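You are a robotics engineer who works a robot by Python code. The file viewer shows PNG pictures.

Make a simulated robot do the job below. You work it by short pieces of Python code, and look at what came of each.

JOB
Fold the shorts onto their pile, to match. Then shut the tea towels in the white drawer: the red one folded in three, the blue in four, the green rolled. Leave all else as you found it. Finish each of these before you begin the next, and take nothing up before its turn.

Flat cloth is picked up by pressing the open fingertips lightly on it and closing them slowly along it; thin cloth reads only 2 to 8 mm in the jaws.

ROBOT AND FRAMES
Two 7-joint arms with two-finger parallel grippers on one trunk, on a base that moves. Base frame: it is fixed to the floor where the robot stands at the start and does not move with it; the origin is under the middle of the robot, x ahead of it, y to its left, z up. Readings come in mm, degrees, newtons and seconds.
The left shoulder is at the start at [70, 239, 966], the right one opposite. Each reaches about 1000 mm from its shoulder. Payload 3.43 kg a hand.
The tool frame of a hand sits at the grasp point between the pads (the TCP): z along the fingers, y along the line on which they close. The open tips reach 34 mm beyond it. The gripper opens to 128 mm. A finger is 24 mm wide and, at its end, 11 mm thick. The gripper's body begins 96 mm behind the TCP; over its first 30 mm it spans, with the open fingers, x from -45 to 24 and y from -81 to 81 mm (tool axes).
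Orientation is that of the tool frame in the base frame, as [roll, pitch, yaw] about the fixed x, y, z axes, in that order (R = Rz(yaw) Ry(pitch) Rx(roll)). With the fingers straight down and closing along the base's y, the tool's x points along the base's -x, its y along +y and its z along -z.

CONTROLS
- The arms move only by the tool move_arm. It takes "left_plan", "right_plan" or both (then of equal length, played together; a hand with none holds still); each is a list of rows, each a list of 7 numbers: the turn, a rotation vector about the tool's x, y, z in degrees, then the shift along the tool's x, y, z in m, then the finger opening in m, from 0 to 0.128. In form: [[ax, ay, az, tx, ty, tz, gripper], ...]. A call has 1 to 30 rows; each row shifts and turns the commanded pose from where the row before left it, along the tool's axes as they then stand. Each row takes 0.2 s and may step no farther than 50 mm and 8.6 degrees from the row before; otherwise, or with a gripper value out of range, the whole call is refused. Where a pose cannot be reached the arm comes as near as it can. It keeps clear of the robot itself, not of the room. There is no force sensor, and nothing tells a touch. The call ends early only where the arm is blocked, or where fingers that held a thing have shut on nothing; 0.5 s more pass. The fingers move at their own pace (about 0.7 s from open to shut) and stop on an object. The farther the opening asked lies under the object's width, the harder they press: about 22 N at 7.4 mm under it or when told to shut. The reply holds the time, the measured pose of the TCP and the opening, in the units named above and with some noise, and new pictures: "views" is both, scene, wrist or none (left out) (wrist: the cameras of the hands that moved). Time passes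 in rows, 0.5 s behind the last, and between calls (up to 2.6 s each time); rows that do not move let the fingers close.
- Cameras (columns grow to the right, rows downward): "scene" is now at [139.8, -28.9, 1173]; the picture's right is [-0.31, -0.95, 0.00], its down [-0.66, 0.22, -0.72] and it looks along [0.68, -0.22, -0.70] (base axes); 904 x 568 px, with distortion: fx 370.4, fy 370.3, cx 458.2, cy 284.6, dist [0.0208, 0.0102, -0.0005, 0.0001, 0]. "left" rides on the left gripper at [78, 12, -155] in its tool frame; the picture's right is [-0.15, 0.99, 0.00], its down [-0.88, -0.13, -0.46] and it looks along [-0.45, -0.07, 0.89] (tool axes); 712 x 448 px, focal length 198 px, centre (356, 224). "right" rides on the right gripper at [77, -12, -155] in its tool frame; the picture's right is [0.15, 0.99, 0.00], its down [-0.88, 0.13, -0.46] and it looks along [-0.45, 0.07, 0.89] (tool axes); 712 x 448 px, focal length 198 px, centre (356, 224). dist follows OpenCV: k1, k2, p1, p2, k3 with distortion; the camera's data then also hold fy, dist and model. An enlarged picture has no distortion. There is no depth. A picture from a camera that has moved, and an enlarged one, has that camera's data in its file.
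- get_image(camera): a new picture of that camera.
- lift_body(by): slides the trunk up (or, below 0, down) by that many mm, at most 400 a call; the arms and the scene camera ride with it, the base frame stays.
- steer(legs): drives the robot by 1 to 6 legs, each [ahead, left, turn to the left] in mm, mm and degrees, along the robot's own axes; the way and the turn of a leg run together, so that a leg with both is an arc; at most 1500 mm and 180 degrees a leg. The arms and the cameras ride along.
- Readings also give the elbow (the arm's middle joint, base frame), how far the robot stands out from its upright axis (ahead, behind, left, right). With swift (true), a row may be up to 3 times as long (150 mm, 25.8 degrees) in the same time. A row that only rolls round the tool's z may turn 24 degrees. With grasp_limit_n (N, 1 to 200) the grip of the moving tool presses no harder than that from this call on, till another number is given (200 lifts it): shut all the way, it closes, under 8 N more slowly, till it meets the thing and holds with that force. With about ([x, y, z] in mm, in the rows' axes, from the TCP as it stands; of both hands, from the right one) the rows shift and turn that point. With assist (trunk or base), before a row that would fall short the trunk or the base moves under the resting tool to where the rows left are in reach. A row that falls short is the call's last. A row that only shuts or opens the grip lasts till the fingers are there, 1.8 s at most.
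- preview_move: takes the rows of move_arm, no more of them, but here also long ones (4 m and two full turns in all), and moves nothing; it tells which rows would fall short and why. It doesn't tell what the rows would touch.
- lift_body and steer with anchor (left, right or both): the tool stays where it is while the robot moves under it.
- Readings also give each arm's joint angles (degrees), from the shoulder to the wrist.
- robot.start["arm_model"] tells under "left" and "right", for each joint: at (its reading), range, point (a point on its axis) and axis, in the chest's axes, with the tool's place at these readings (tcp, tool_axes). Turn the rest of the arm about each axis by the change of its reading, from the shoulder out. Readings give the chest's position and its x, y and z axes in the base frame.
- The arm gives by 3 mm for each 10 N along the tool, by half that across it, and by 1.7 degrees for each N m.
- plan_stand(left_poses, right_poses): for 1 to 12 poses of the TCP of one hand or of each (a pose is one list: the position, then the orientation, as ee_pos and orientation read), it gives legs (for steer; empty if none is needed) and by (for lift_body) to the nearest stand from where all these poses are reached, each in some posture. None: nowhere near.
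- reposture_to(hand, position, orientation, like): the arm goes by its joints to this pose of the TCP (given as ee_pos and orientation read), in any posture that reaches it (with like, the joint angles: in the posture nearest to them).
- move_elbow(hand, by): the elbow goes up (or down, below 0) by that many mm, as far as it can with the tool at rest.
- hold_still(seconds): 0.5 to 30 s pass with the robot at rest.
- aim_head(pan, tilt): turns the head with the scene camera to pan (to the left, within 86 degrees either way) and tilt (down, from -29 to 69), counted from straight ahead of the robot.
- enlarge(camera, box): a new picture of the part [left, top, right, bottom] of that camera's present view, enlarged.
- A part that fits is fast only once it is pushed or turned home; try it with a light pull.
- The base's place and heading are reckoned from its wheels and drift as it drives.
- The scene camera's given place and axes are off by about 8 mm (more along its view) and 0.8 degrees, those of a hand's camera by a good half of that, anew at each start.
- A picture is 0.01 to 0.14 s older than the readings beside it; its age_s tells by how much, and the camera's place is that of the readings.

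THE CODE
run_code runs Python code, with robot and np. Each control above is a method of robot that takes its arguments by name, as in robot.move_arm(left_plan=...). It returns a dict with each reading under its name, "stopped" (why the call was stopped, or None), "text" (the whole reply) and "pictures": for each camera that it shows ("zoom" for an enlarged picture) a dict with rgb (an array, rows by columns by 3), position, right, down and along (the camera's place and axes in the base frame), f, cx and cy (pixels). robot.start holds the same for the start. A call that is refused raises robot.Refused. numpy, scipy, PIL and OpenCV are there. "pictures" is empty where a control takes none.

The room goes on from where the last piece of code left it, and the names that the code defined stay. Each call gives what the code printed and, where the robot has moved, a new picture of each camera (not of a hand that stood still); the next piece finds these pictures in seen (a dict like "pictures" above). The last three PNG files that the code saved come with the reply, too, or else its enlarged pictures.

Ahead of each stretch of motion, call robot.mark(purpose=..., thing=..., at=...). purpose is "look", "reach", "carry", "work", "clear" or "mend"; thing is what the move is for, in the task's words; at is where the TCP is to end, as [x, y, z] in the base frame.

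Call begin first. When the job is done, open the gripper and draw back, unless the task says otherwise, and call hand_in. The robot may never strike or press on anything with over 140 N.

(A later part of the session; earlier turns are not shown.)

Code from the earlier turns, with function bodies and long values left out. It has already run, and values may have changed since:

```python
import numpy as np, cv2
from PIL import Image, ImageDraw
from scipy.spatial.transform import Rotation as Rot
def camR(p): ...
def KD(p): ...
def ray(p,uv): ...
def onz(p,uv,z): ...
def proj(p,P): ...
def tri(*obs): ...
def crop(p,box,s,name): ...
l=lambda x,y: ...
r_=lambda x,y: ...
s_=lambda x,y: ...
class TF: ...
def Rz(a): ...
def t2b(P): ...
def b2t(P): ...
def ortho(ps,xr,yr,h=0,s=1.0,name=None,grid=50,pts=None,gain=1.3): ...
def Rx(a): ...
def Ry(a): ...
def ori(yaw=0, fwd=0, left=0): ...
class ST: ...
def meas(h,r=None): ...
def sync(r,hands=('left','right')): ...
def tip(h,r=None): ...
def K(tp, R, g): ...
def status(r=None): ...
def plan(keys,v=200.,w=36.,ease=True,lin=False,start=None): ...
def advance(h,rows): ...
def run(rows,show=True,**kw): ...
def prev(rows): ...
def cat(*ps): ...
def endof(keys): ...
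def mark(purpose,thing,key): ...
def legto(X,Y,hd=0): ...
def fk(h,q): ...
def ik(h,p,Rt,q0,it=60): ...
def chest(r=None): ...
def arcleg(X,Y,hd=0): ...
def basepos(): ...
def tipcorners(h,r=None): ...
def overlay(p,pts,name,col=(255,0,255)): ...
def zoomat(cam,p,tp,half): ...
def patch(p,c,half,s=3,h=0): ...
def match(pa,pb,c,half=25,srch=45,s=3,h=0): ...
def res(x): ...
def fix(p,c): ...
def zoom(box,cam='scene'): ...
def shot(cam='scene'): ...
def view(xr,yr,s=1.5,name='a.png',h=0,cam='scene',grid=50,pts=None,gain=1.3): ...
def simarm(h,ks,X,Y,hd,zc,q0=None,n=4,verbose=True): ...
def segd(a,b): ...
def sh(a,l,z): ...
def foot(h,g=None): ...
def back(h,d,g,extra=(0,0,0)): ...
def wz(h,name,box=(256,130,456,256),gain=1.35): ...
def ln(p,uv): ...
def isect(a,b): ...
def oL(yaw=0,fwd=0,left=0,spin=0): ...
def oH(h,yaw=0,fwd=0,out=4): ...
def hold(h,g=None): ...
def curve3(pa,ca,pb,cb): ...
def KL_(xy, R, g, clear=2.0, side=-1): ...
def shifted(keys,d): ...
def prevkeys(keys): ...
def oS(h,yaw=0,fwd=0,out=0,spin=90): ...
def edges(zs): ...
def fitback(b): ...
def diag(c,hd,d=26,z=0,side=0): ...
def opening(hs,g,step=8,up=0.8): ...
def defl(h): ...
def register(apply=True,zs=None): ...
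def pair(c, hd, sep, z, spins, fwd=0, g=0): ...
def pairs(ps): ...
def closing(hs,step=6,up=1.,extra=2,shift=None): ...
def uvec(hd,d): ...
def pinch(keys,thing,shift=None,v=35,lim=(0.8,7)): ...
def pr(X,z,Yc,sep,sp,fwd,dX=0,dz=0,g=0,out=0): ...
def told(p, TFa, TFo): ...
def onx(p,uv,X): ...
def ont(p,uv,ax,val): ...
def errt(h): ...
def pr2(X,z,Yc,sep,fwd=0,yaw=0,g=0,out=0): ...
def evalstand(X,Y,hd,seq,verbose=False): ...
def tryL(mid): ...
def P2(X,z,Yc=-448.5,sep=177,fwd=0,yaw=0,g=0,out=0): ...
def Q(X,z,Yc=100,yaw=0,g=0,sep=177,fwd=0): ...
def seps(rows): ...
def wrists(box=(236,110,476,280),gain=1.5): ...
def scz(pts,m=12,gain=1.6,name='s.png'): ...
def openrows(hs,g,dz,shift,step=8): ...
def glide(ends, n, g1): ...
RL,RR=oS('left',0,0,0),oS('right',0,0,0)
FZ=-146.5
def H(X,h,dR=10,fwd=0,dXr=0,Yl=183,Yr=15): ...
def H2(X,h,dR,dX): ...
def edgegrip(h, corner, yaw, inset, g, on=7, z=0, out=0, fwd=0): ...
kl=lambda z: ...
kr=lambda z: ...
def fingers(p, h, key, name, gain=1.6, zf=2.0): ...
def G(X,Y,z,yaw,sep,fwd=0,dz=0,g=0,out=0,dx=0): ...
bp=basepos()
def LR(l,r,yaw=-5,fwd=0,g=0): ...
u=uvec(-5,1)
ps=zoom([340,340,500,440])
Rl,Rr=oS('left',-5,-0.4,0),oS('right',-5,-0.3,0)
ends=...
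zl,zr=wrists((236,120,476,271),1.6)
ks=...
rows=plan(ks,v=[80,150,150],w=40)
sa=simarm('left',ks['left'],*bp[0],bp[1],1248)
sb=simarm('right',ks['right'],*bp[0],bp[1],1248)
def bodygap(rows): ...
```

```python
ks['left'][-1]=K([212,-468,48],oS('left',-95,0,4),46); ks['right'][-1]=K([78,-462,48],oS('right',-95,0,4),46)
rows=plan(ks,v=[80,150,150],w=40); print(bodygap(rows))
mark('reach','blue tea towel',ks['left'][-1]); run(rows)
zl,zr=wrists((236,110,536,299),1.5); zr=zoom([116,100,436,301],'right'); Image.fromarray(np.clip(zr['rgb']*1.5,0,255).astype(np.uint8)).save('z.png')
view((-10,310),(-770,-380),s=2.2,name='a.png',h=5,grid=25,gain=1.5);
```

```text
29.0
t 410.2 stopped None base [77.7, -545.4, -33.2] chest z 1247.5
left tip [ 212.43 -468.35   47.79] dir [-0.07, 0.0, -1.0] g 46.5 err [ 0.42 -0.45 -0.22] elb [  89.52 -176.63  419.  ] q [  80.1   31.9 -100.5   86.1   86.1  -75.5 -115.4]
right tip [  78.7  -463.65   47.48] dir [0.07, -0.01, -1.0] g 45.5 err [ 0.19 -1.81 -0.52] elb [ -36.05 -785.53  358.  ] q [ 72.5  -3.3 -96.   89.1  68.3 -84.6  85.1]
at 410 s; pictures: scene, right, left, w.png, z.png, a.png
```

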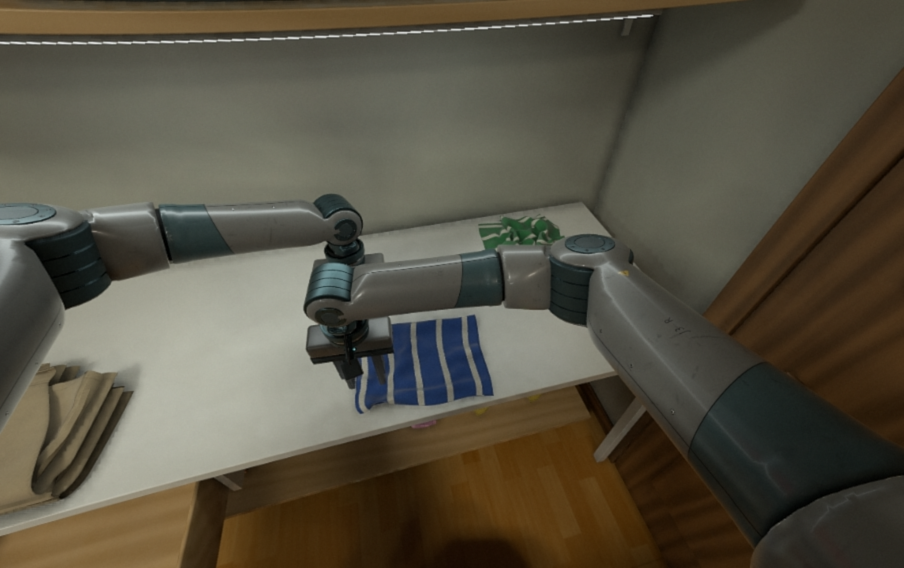

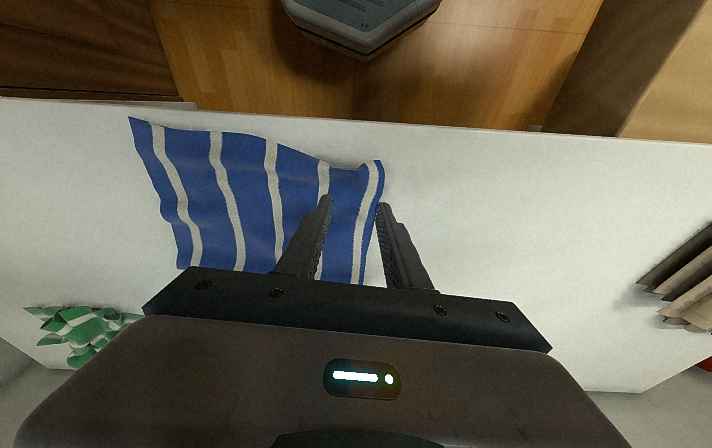

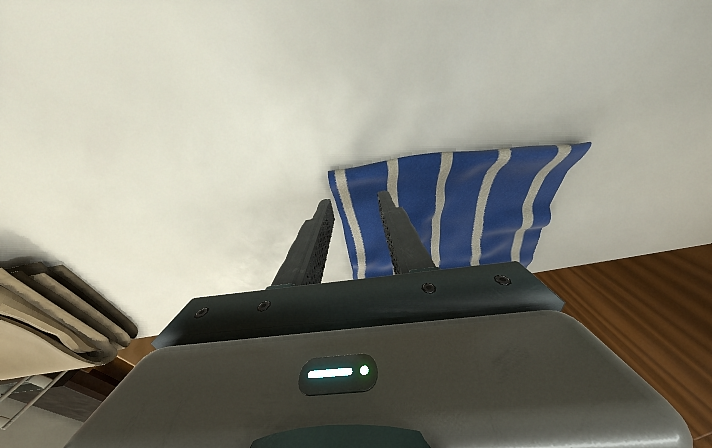

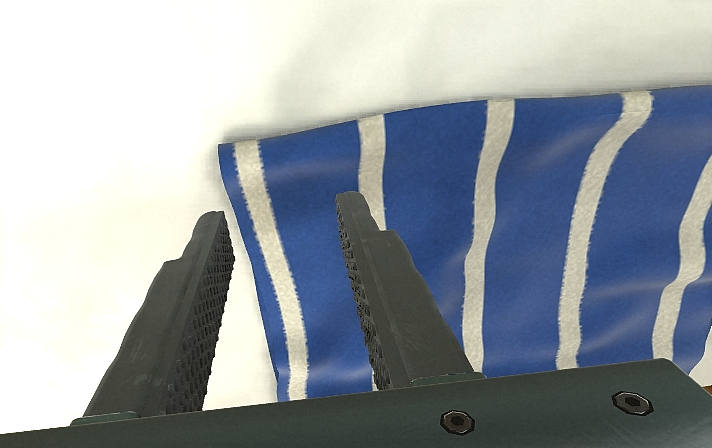

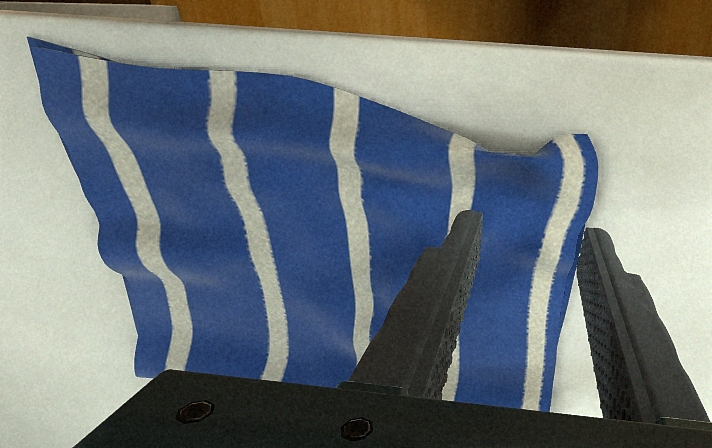

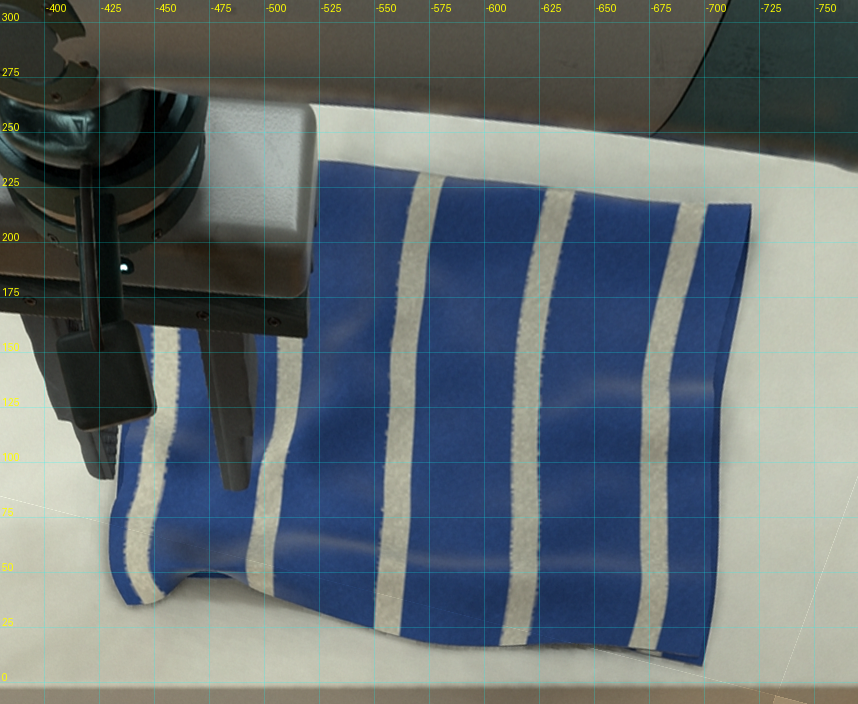

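```python
print([ont(zl,uv,2,5).round(1) for uv in((218,145),(230,200),(245,260),(262,320))],[ont(zr,uv,2,6).round(1) for uv in((587,135),(598,175),(585,228),(572,290),(560,350))])
cF=ont(zl,(218,145),2,7)[:2]; eF=ont(zl,(230,200),2,5)[:2]; eN=ont(zr,(585,228),2,5)[:2]
def grip_at(h,e,yaw,g,on,z,out=3,fwd=0):
    c=np.array(e[:2])+uvec(yaw,on+g/2); return K([c[0],c[1],z],oS(h,yaw,fwd,out),g)
eL=np.array([cF[0]-30,eF[1]]); eR=np.array([74,eN[1]]); print(eL,eR)
kl=grip_at('left',eL,-94,48,12,0.8); kr=grip_at('right',eR,-94,48,12,0.8)
fingers(zl,'left',kl,'w.png'); fingers(zr,'right',kr,'z.png')
```

```text
[array([ 241.4, -444.3,    5. ]), array([ 212.6, -441.5,    5. ]), array([ 176.2, -439. ,    5. ]), array([ 133.4, -437.3,    5. ])] [array([  37.9, -439. ,    6. ]), array([  57.7, -430.9,    6. ]), array([  88.1, -434.1,    6. ]), array([ 129.2, -437.1,    6. ]), array([ 176.1, -440.2,    6. ])]
[ 211.95 -441.51] [  74.   -433.97]
at 410 s; pictures: w.png, z.png
```

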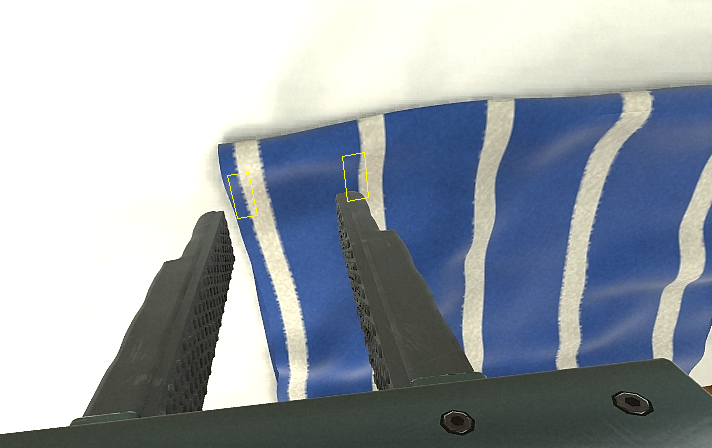

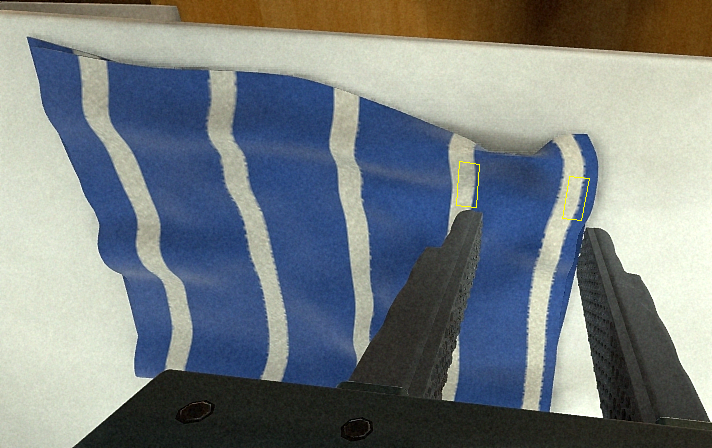

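```python
eL=np.array([213.,-441.5]); eR=np.array([74.,-432.5])
ks={'left':[grip_at('left',eL,-94,48,12,20),grip_at('left',eL,-94,48,12,1.0)],'right':[grip_at('right',eR,-94,48,12,20),grip_at('right',eR,-94,48,12,1.0)]}
mark('reach','blue tea towel',ks['left'][-1]); run(plan(ks,v=[60,35]),show=False); d=[defl('left'),defl('right')]; print(d,ST.last['left_grip_width'],ST.last['right_grip_width'])
if all(1.5<x<6.5 for x in d):
    ends={'left':grip_at('left',eL,-94,48,22,1.8),'right':grip_at('right',eR,-94,48,22,1.8)}
    rows=glide(ends,8,0.)
    for h in rows: rows[h]+=[[0,0,0,0,0,-0.0004,0.]]*2
    mark('work','blue tea towel',ends['left']); run(rows); print(defl('left'),defl('right'))
zl,zr=wrists((266,130,446,243),1.7)
```

```text
[np.float64(3.446595818344349), np.float64(3.8465958183443263)] 46.2 46.9
t 414.2 stopped None base [77.7, -545.3, -33.2] chest z 1246.7
left tip [ 210.34 -486.83    4.34] dir [-0.05, 0.01, -1.0] g 2.4 err [0.45 0.34 1.75] elb [  88.39 -198.14  391.  ] q [  76.3   28.8 -101.1   82.9   82.1  -72.4 -113. ]
right tip [  72.06 -478.12    4.95] dir [0.06, -0.0, -1.0] g 4.2 err [ 1.2  -0.16  2.35] elb [ -45.16 -796.02  336.  ] q [ 69.7  -1.7 -98.7  87.9  66.4 -81.2  83. ]
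1.7476921905408744 2.3476921905407835
at 414 s; pictures: scene, right, left, w.png, z.png
```

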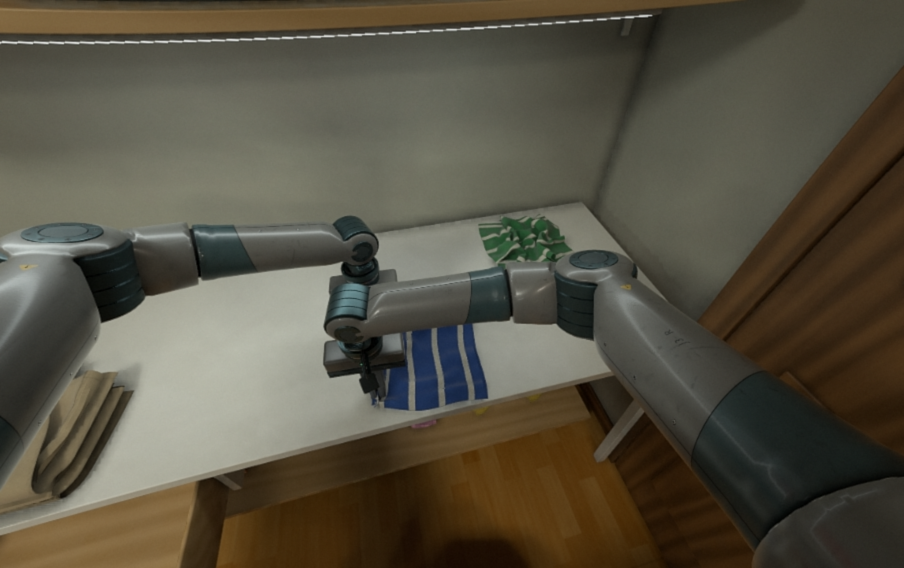

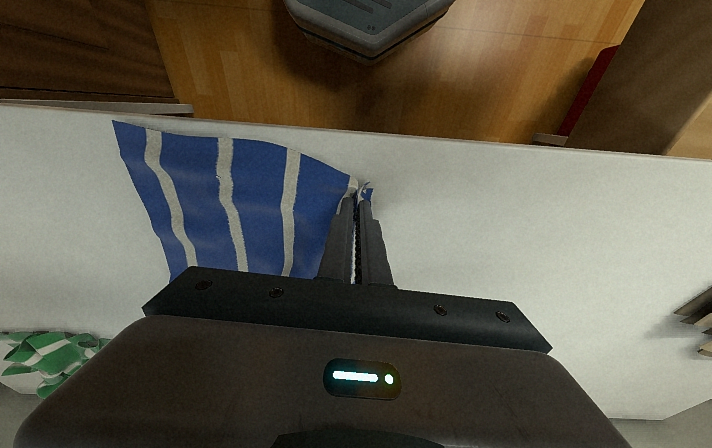

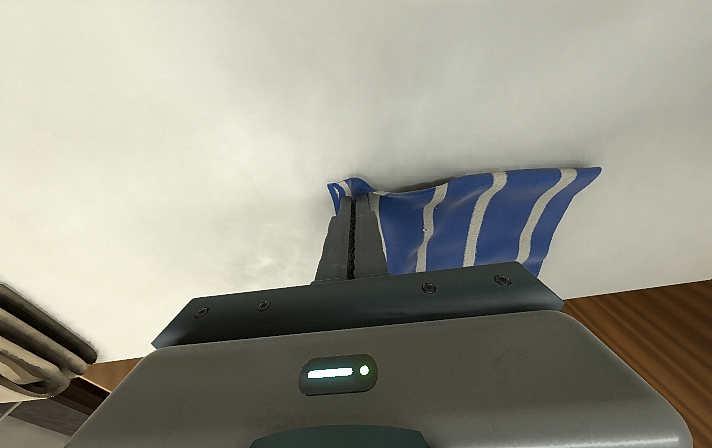

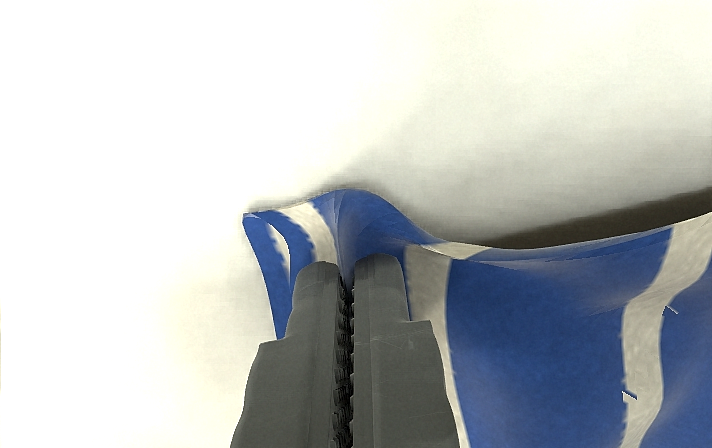

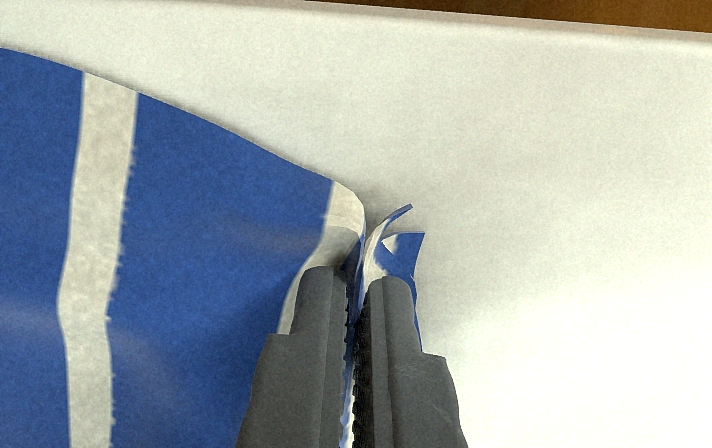

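```python
ks=pairs([G(141,-484,30,-93.6,137,out=3),G(128,-505,125,-92,137,out=3)])
mark('carry','blue tea towel',ks['left'][-1]); run(plan(ks,v=[45,85]))
zl,zr=wrists((256,125,456,251),1.7); ps=scz([[0,-400,0],[260,-400,130],[0,-730,0],[260,-730,0]])
```

```text
t 416.9 stopped None base [77.7, -545.3, -33.2] chest z 1248.1
left tip [ 197.02 -507.01  124.75] dir [-0.05, 0.0, -1.0] g 2.4 err [ 0.73  0.21 -0.25] elb [  97.84 -191.76  459.  ] q [  86.1   30.   -98.3   91.6   89.1  -80.5 -106. ]
right tip [  60.05 -503.8   123.94] dir [0.05, -0.01, -1.0] g 3.8 err [ 0.24 -1.08 -1.05] elb [ -31.03 -831.35  406.  ] q [ 78.8   2.5 -92.1  99.9  75.4 -89.5  85.3]
at 417 s; pictures: scene, right, left, w.png, z.png, s.png
```

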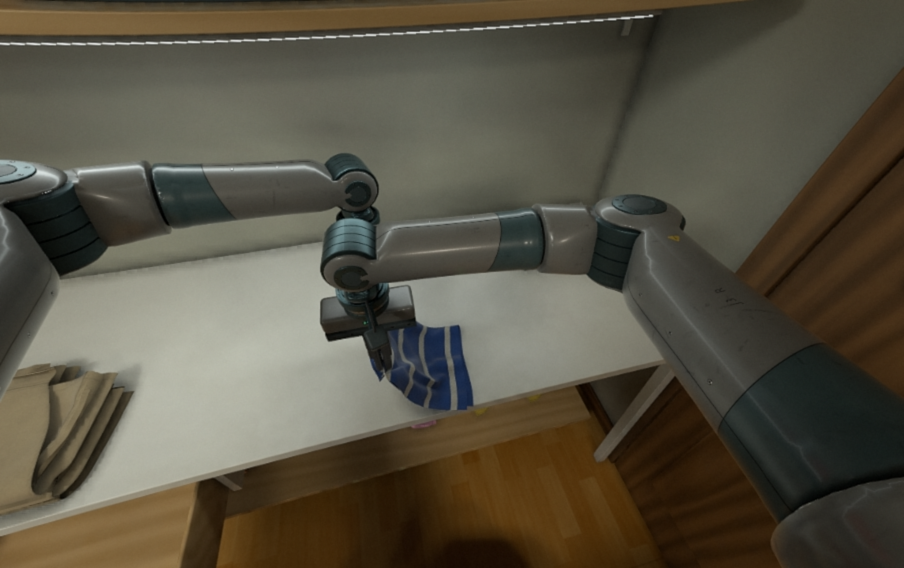

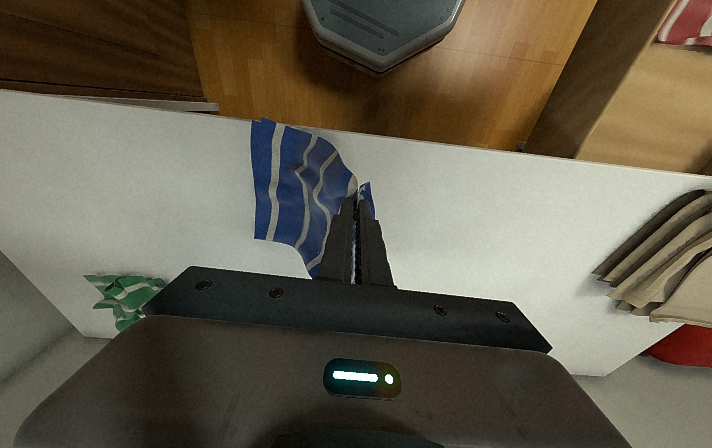

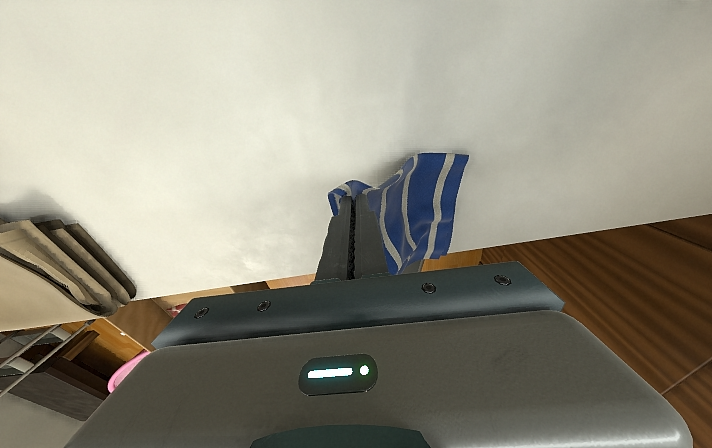

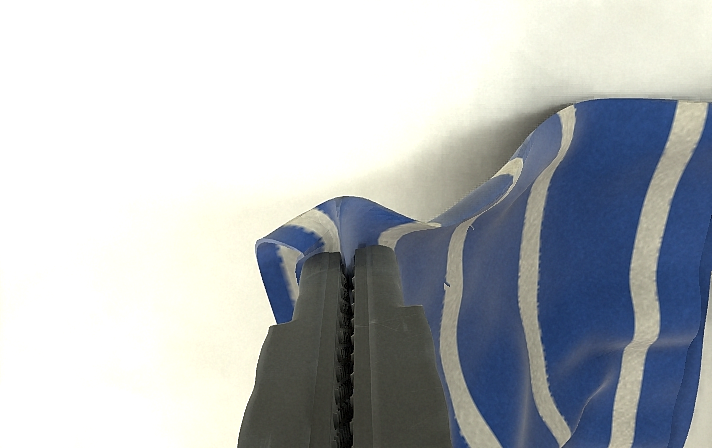

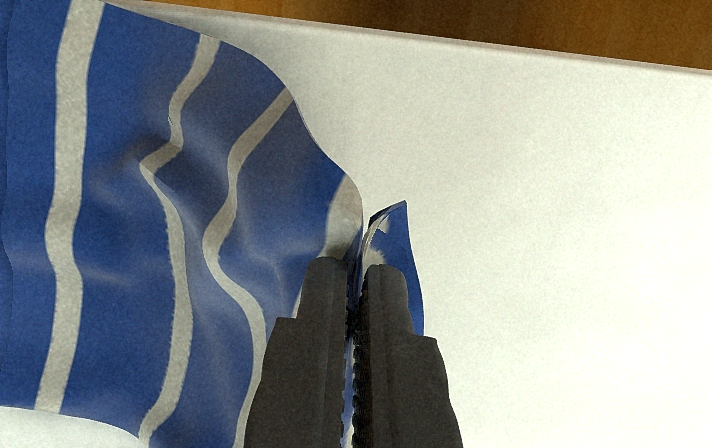

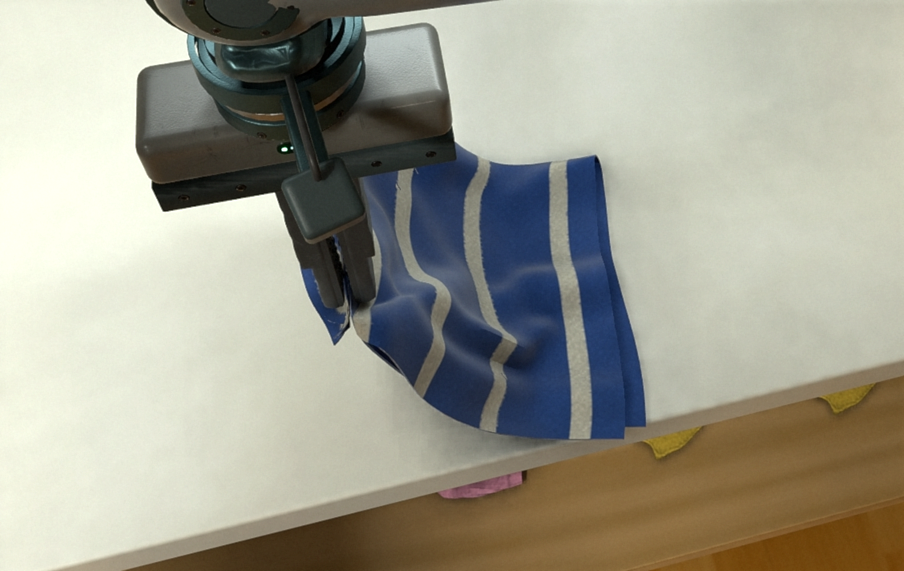

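```python
ks=pairs([G(112,-515,205,-82,137,out=3),G(76,-480,295,-56,137,out=3)])
rows=plan(ks,v=120,w=30); r=prev(rows); print(seps(rows),bodygap(rows))
sa=simarm('left',ks['left'],*bp[0],bp[1],1248); sb=simarm('right',ks['right'],*bp[0],bp[1],1248)
if 'every row' in r['text']:
    mark('carry','blue tea towel',K([-120,170,-138],RL,0)); run(rows,show=False)
    if ST.last['right_grip_width']>3 and ST.last['left_grip_width']>1.5:
        r=robot.steer(legs=[[float(x) for x in arcleg(-478,-380,42)]]); sync(r)
    status(); bp=basepos(); print(bp)
    zl,zr=wrists((276,110,436,230),1.5); ps=scz([[-260,-50,60],[-260,200,60],[-140,-50,320],[-140,200,320]])
```

```text
10 rows: every row is in reach
(np.float64(133.4), np.float64(137.9)) 24.0
left tip [ 180. -505.  205.] err 0 q [ 92.  31. -96.  95.  94. -86. -94.] elb [  92. -182.  501.] wr [ 194. -504.  475.]
left tip [ 133. -442.  295.] err 0 q [100.  42. -93. 109. 101. -90. -64.] elb [  63. -106.  551.] wr [ 144. -434.  565.]
right tip [  44. -525.  205.] err 0 q [ 85.   6. -87. 105.  83. -93.  76.] elb [ -35. -858.  456.] wr [  30. -527.  475.]
right tip [  19. -518.  295.] err 0 q [ 92.   6. -81. 108.  93. -97.  54.] elb [ -34. -858.  513.] wr [   8. -526.  565.]
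t 422.9 stopped None base [94.5, -427.0, 22.8] chest z 1247.5
left tip [-189.81  134.58  294.75] dir [-0.0, -0.05, -1.0] g 2.4 err [0. 0. 0.] elb [-506.8   269.05  551.  ] q [100.6  42.2 -92.1 110.7 101.7 -90.6 -63.1]
right tip [-189.54   -2.87  294.35] dir [0.0, 0.05, -1.0] g 3.8 err [0. 0. 0.] elb [  63.63 -234.03  512.  ] q [ 92.1   5.9 -80.  109.9  92.8 -97.2  55.8]
(array([-473.26, -374.44]), np.float64(41.58918229644901))
at 425 s; pictures: scene, right, left, w.png, z.png, s.png
```

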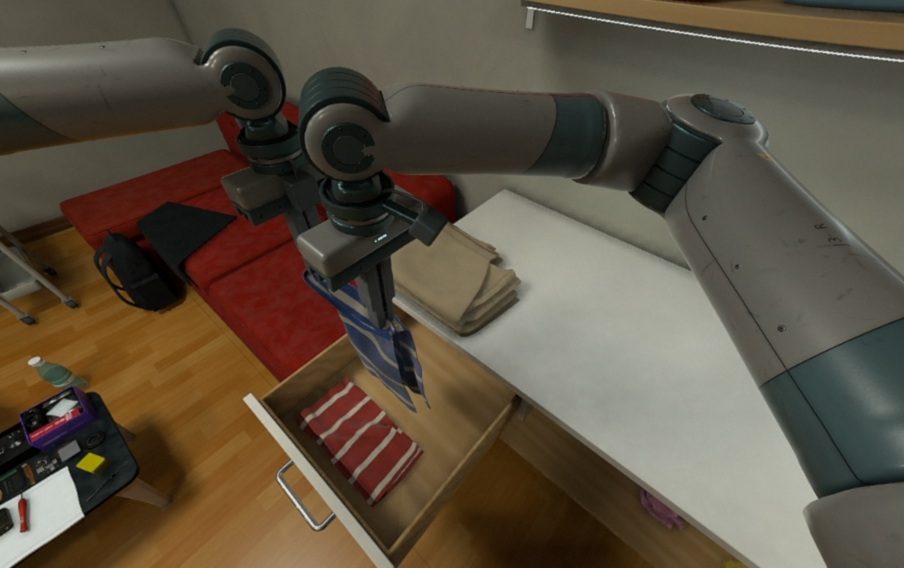

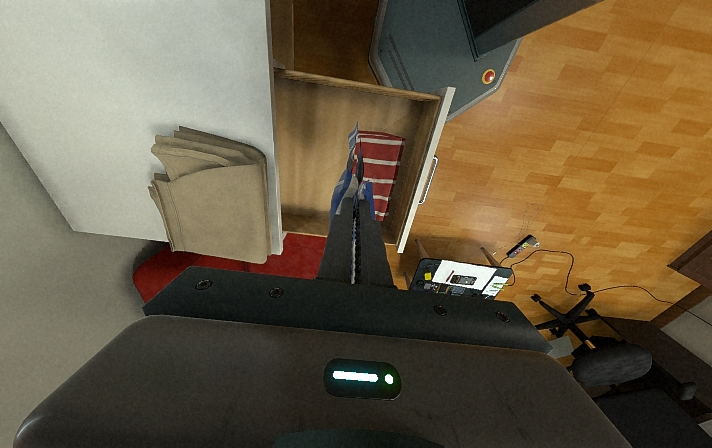

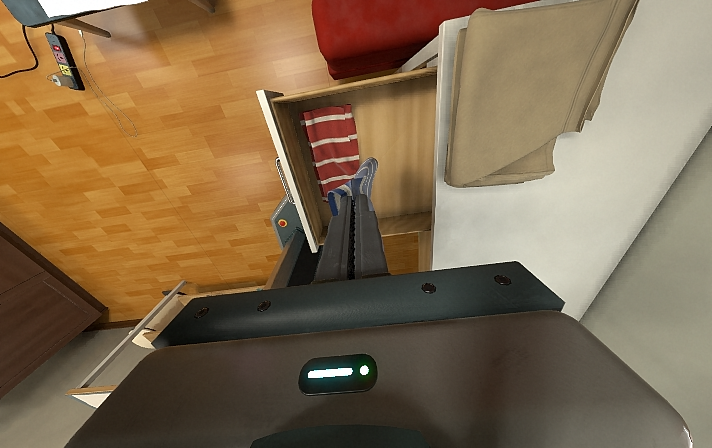

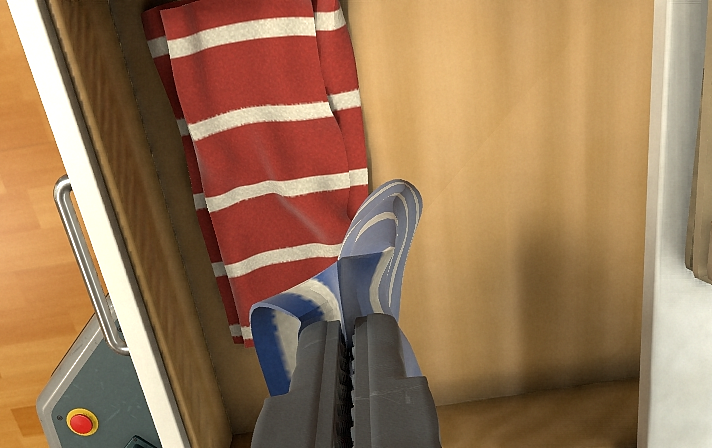

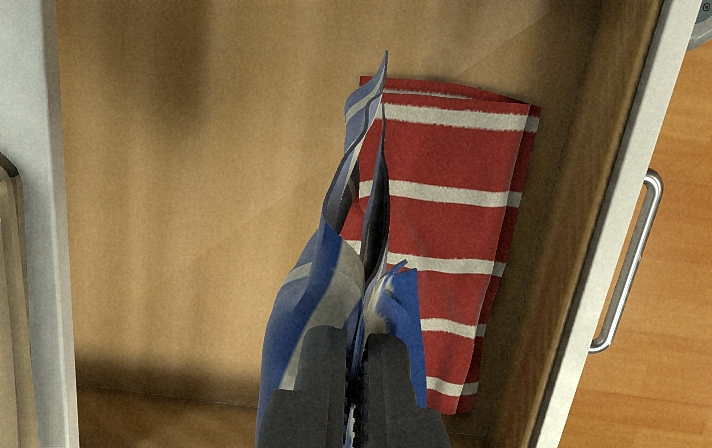

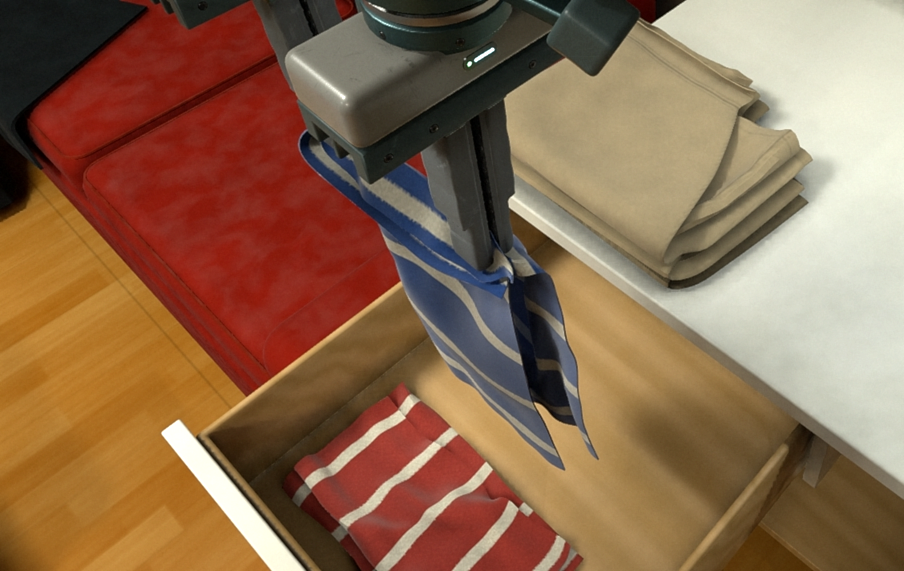

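```python
for n,obs in (('A',[(zr,(387,51)),(ps,(598,459))]),('B',[(zr,(384,105)),(ps,(564,469))]),('fold bottom?',[(zl,(400,181)),(ps,(440,357))]),('top fold corner',[(zl,(252,308)),(ps,(303,135))]),('top R corner',[(zr,(417,270)),(ps,(505,285))])):
    X,e=tri(*obs); print(n,b2t(X),e)
for z in (60,80,100): print(z,ont(zl,(400,181),2,z).round(),ont(ps,(440,357),2,z).round(),ont(ps,(465,381),2,z).round())
view((-420,60),(-200,320),s=1.7,name='a.png',h=-30,grid=50,gain=1.6);
```

```text
A [-191.48  -77.03  122.67] [5.3, 5.3]
B [-197.59  -48.89   76.24] [2.5, 2.5]
fold bottom? [-174.06  121.21   25.83] [9.2, 9.2]
top fold corner [-212.19  153.58  299.19] [1.8, 1.8]
top R corner [-203.82  -34.73  300.05] [0.9, 0.9]
60 [-166.  126.   60.] [-192.  102.   60.] [-193.   69.   60.]
80 [-167.  131.   80.] [-198.   90.   80.] [-198.   58.   80.]
100 [-167.  135.  100.] [-203.   78.  100.] [-204.   47.  100.]
at 425 s; pictures: a.png
```

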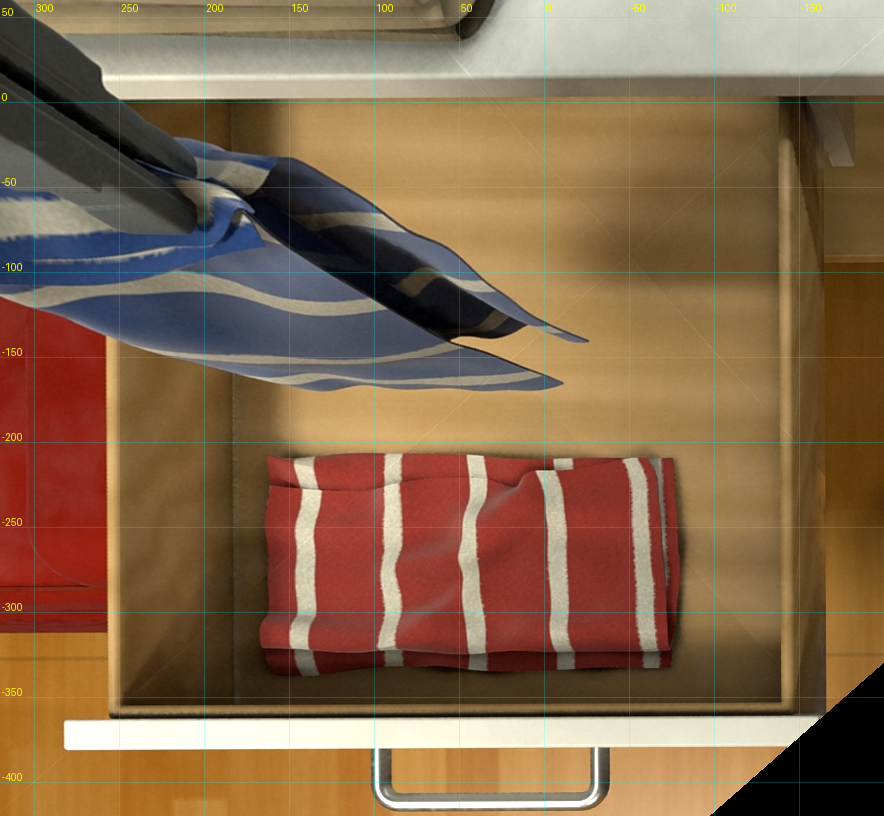

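```python
def B_(X,h,Yc=135,fwd=0,dz=0,dx=0,yaw=0): return G(X,Yc,FZ+h,yaw,137,fwd,dz,out=3,dx=dx)
a=pairs([B_(-188,300,120),B_(-186,236,134),B_(-168,208,135,3),B_(-122,182,130,8),B_(-80,158,124,12),B_(-52,136,120,15)])
rows=plan(a,v=[130,90,50,60,60,50]); r=prev(rows); print(seps(rows),bodygap(rows))
if 'every row' in r['text']:
    mark('carry','blue tea towel',a['left'][-1]); run(rows)
    zl,zr=wrists((246,110,466,249),1.5); ps=scz([[-200,-30,-147],[-200,240,-147],[-20,-30,0],[-20,240,0]])
```

```text
26 rows: every row is in reach
(np.float64(137.0), np.float64(137.4)) 27.0
t 431.2 stopped None base [94.6, -427.0, 22.8] chest z 1246.6
left tip [-52.29 189.16 -10.31] dir [0.26, -0.05, -0.96] g 2.4 err [-0.08  0.63  0.2 ] elb [-441.15  237.51  369.  ] q [ 72.3  31.5 -97.9  82.4  75.8 -56.  -77.5]
right tip [-53.02  51.61 -10.3 ] dir [0.26, 0.05, -0.96] g 3.8 err [-0.9  0.5  0.2] elb [  42.16 -239.22  359.  ] q [  73.6    4.5 -105.    85.8   60.   -80.1   40.2]
at 431 s; pictures: scene, right, left, w.png, z.png, s.png
```

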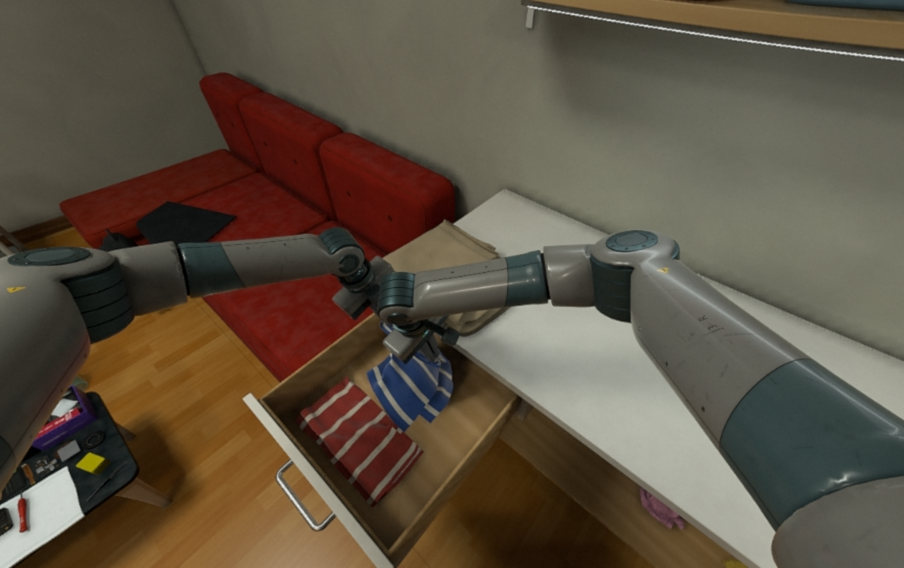

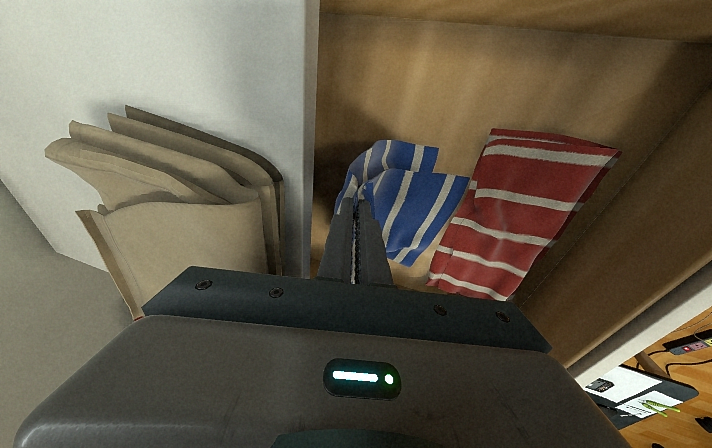

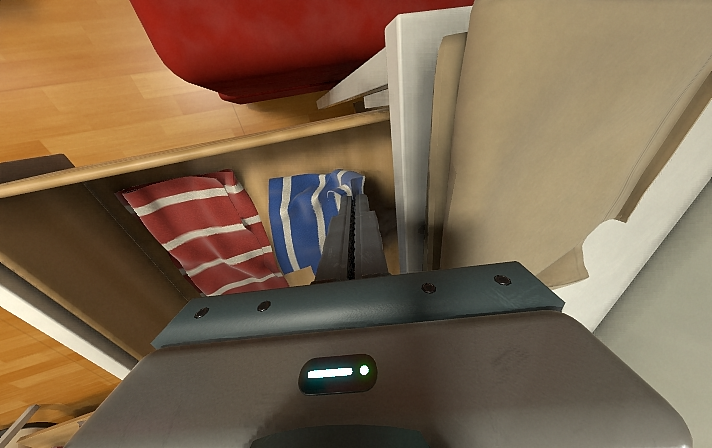

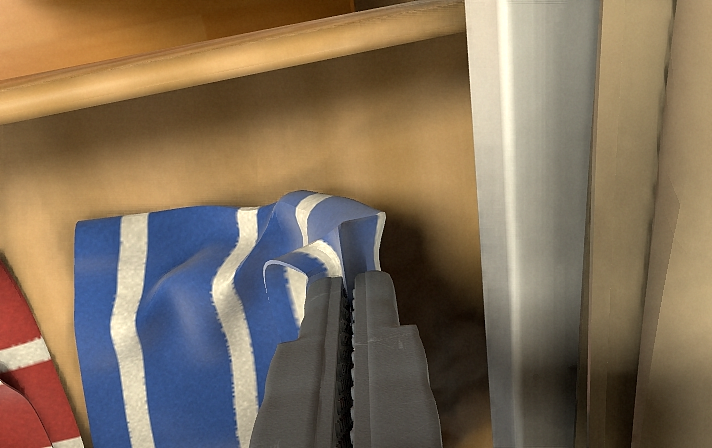

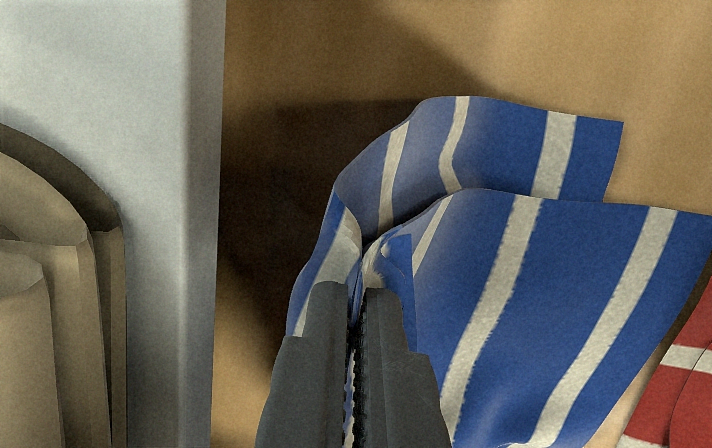

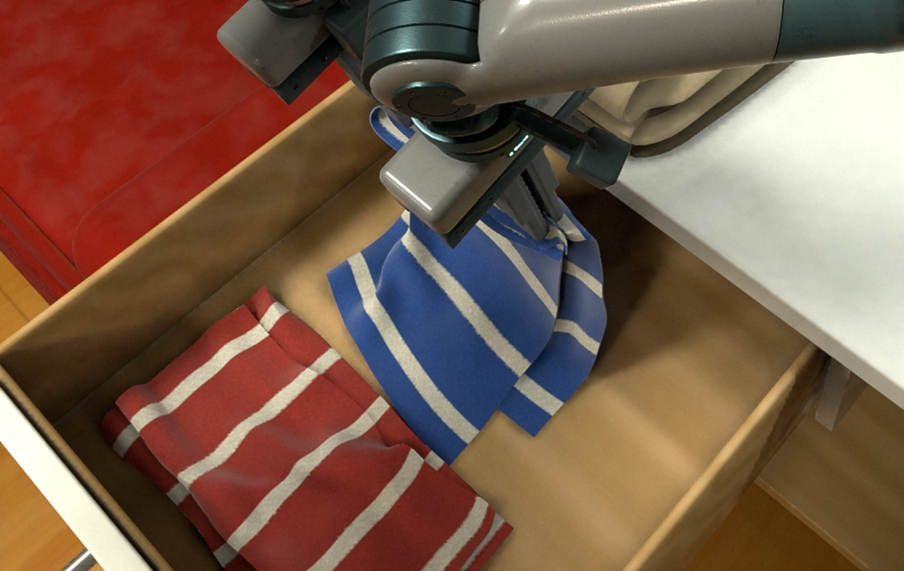

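```python
A_=[((623,123),(534,436)),((562,115),(557,410)),((462,97),(597,350)),((405,124),(603,292)),((343,207),(583,240))]
B__=[((712,216),(450,466)),((663,209),(475,436)),((530,197),(528,369)),((449,196),(556,313))]
for n,l in(('A',A_),('B',B__)):
    P=[]
    for a_,b_ in l:
        X,e=tri((zr,a_),(ps,b_)); P.append(b2t(X)); print(n,b2t(X).round(),e)
    print('seg',np.linalg.norm(np.diff(P,axis=0),axis=1).round())
X,e=tri((zl,(76,222)),(ps,(326,273))); print('fold hem',b2t(X),e)
X,e=tri((zl,(135,215)),(ps,(354,256))); print('fold stripe',b2t(X),e)
view((-230,40),(-60,260),s=2.5,name='a.png',h=-142,grid=25,gain=1.6);
```

```text
A [-131.   -8. -143.] [0.8, 0.8]
A [-106.   -6. -146.] [0.8, 0.8]
A [ -64.   -9. -112.] [0.4, 0.4]
A [-53.  -4. -49.] [1.4, 1.4]
A [-46.  19. -15.] [0.1, 0.1]
seg [26. 54. 64. 41.]
B [-183.   24. -152.] [0.4, 0.4]
B [-159.   23. -141.] [1.0, 1.0]
B [-101.   28. -133.] [1.6, 1.6]
B [-69.  27. -93.] [0.6, 0.6]
seg [26. 59. 51.]
fold hem [-146.63  203.86 -140.1 ] [0.6, 0.6]
fold stripe [-121.23  200.67 -142.86] [0.4, 0.4]
at 431 s; pictures: a.png
```

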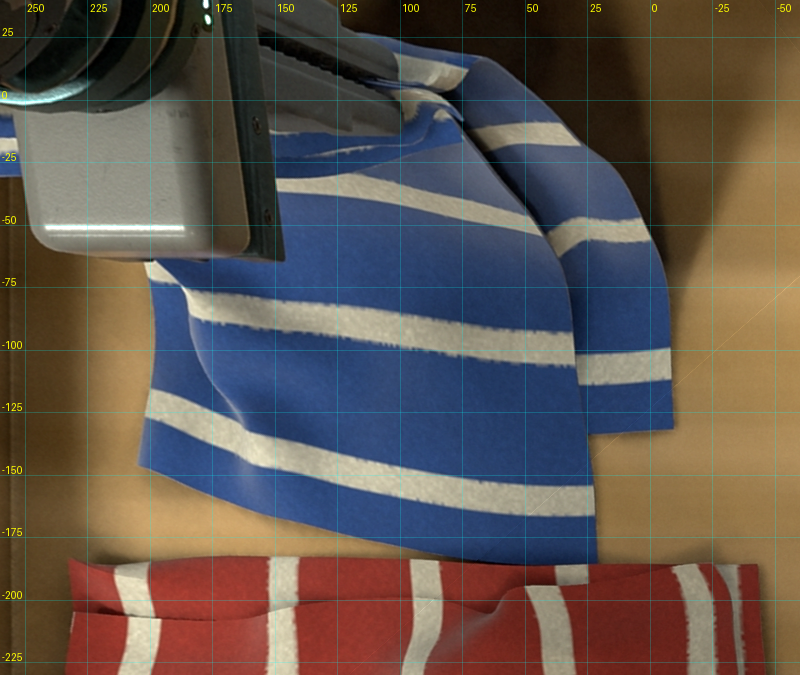

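```python
ks={'left':[K([-46,186,-8],oS('left',0,17,3),0)],'right':[K([-30,53,14],oS('right',0,17,3),0)]}
rows=plan(ks,v=35); print(seps(rows)); mark('work','blue tea towel',ks['right'][-1]); run(rows)
zl,zr=wrists((246,110,466,249),1.5); view((-230,40),(-60,260),s=2.5,name='a.png',h=-142,grid=25,gain=1.6);
```

```text
(np.float64(135.5), np.float64(136.6))
t 433.1 stopped None base [94.6, -427.0, 22.8] chest z 1246.6
left tip [-46.03 186.26  -8.09] dir [0.29, -0.05, -0.96] g 2.4 err [ 0.13  0.26 -0.07] elb [-443.36  237.82  367.  ] q [ 71.9  31.8 -97.3  83.1  74.8 -54.4 -76.9]
right tip [-30.71  53.39  13.93] dir [0.29, 0.05, -0.96] g 3.8 err [-0.54  0.59 -0.07] elb [  51.66 -242.33  376.  ] q [  75.8    5.6 -104.4   86.7   60.4  -81.9   39.2]
at 433 s; pictures: scene, right, left, w.png, z.png, a.png
```

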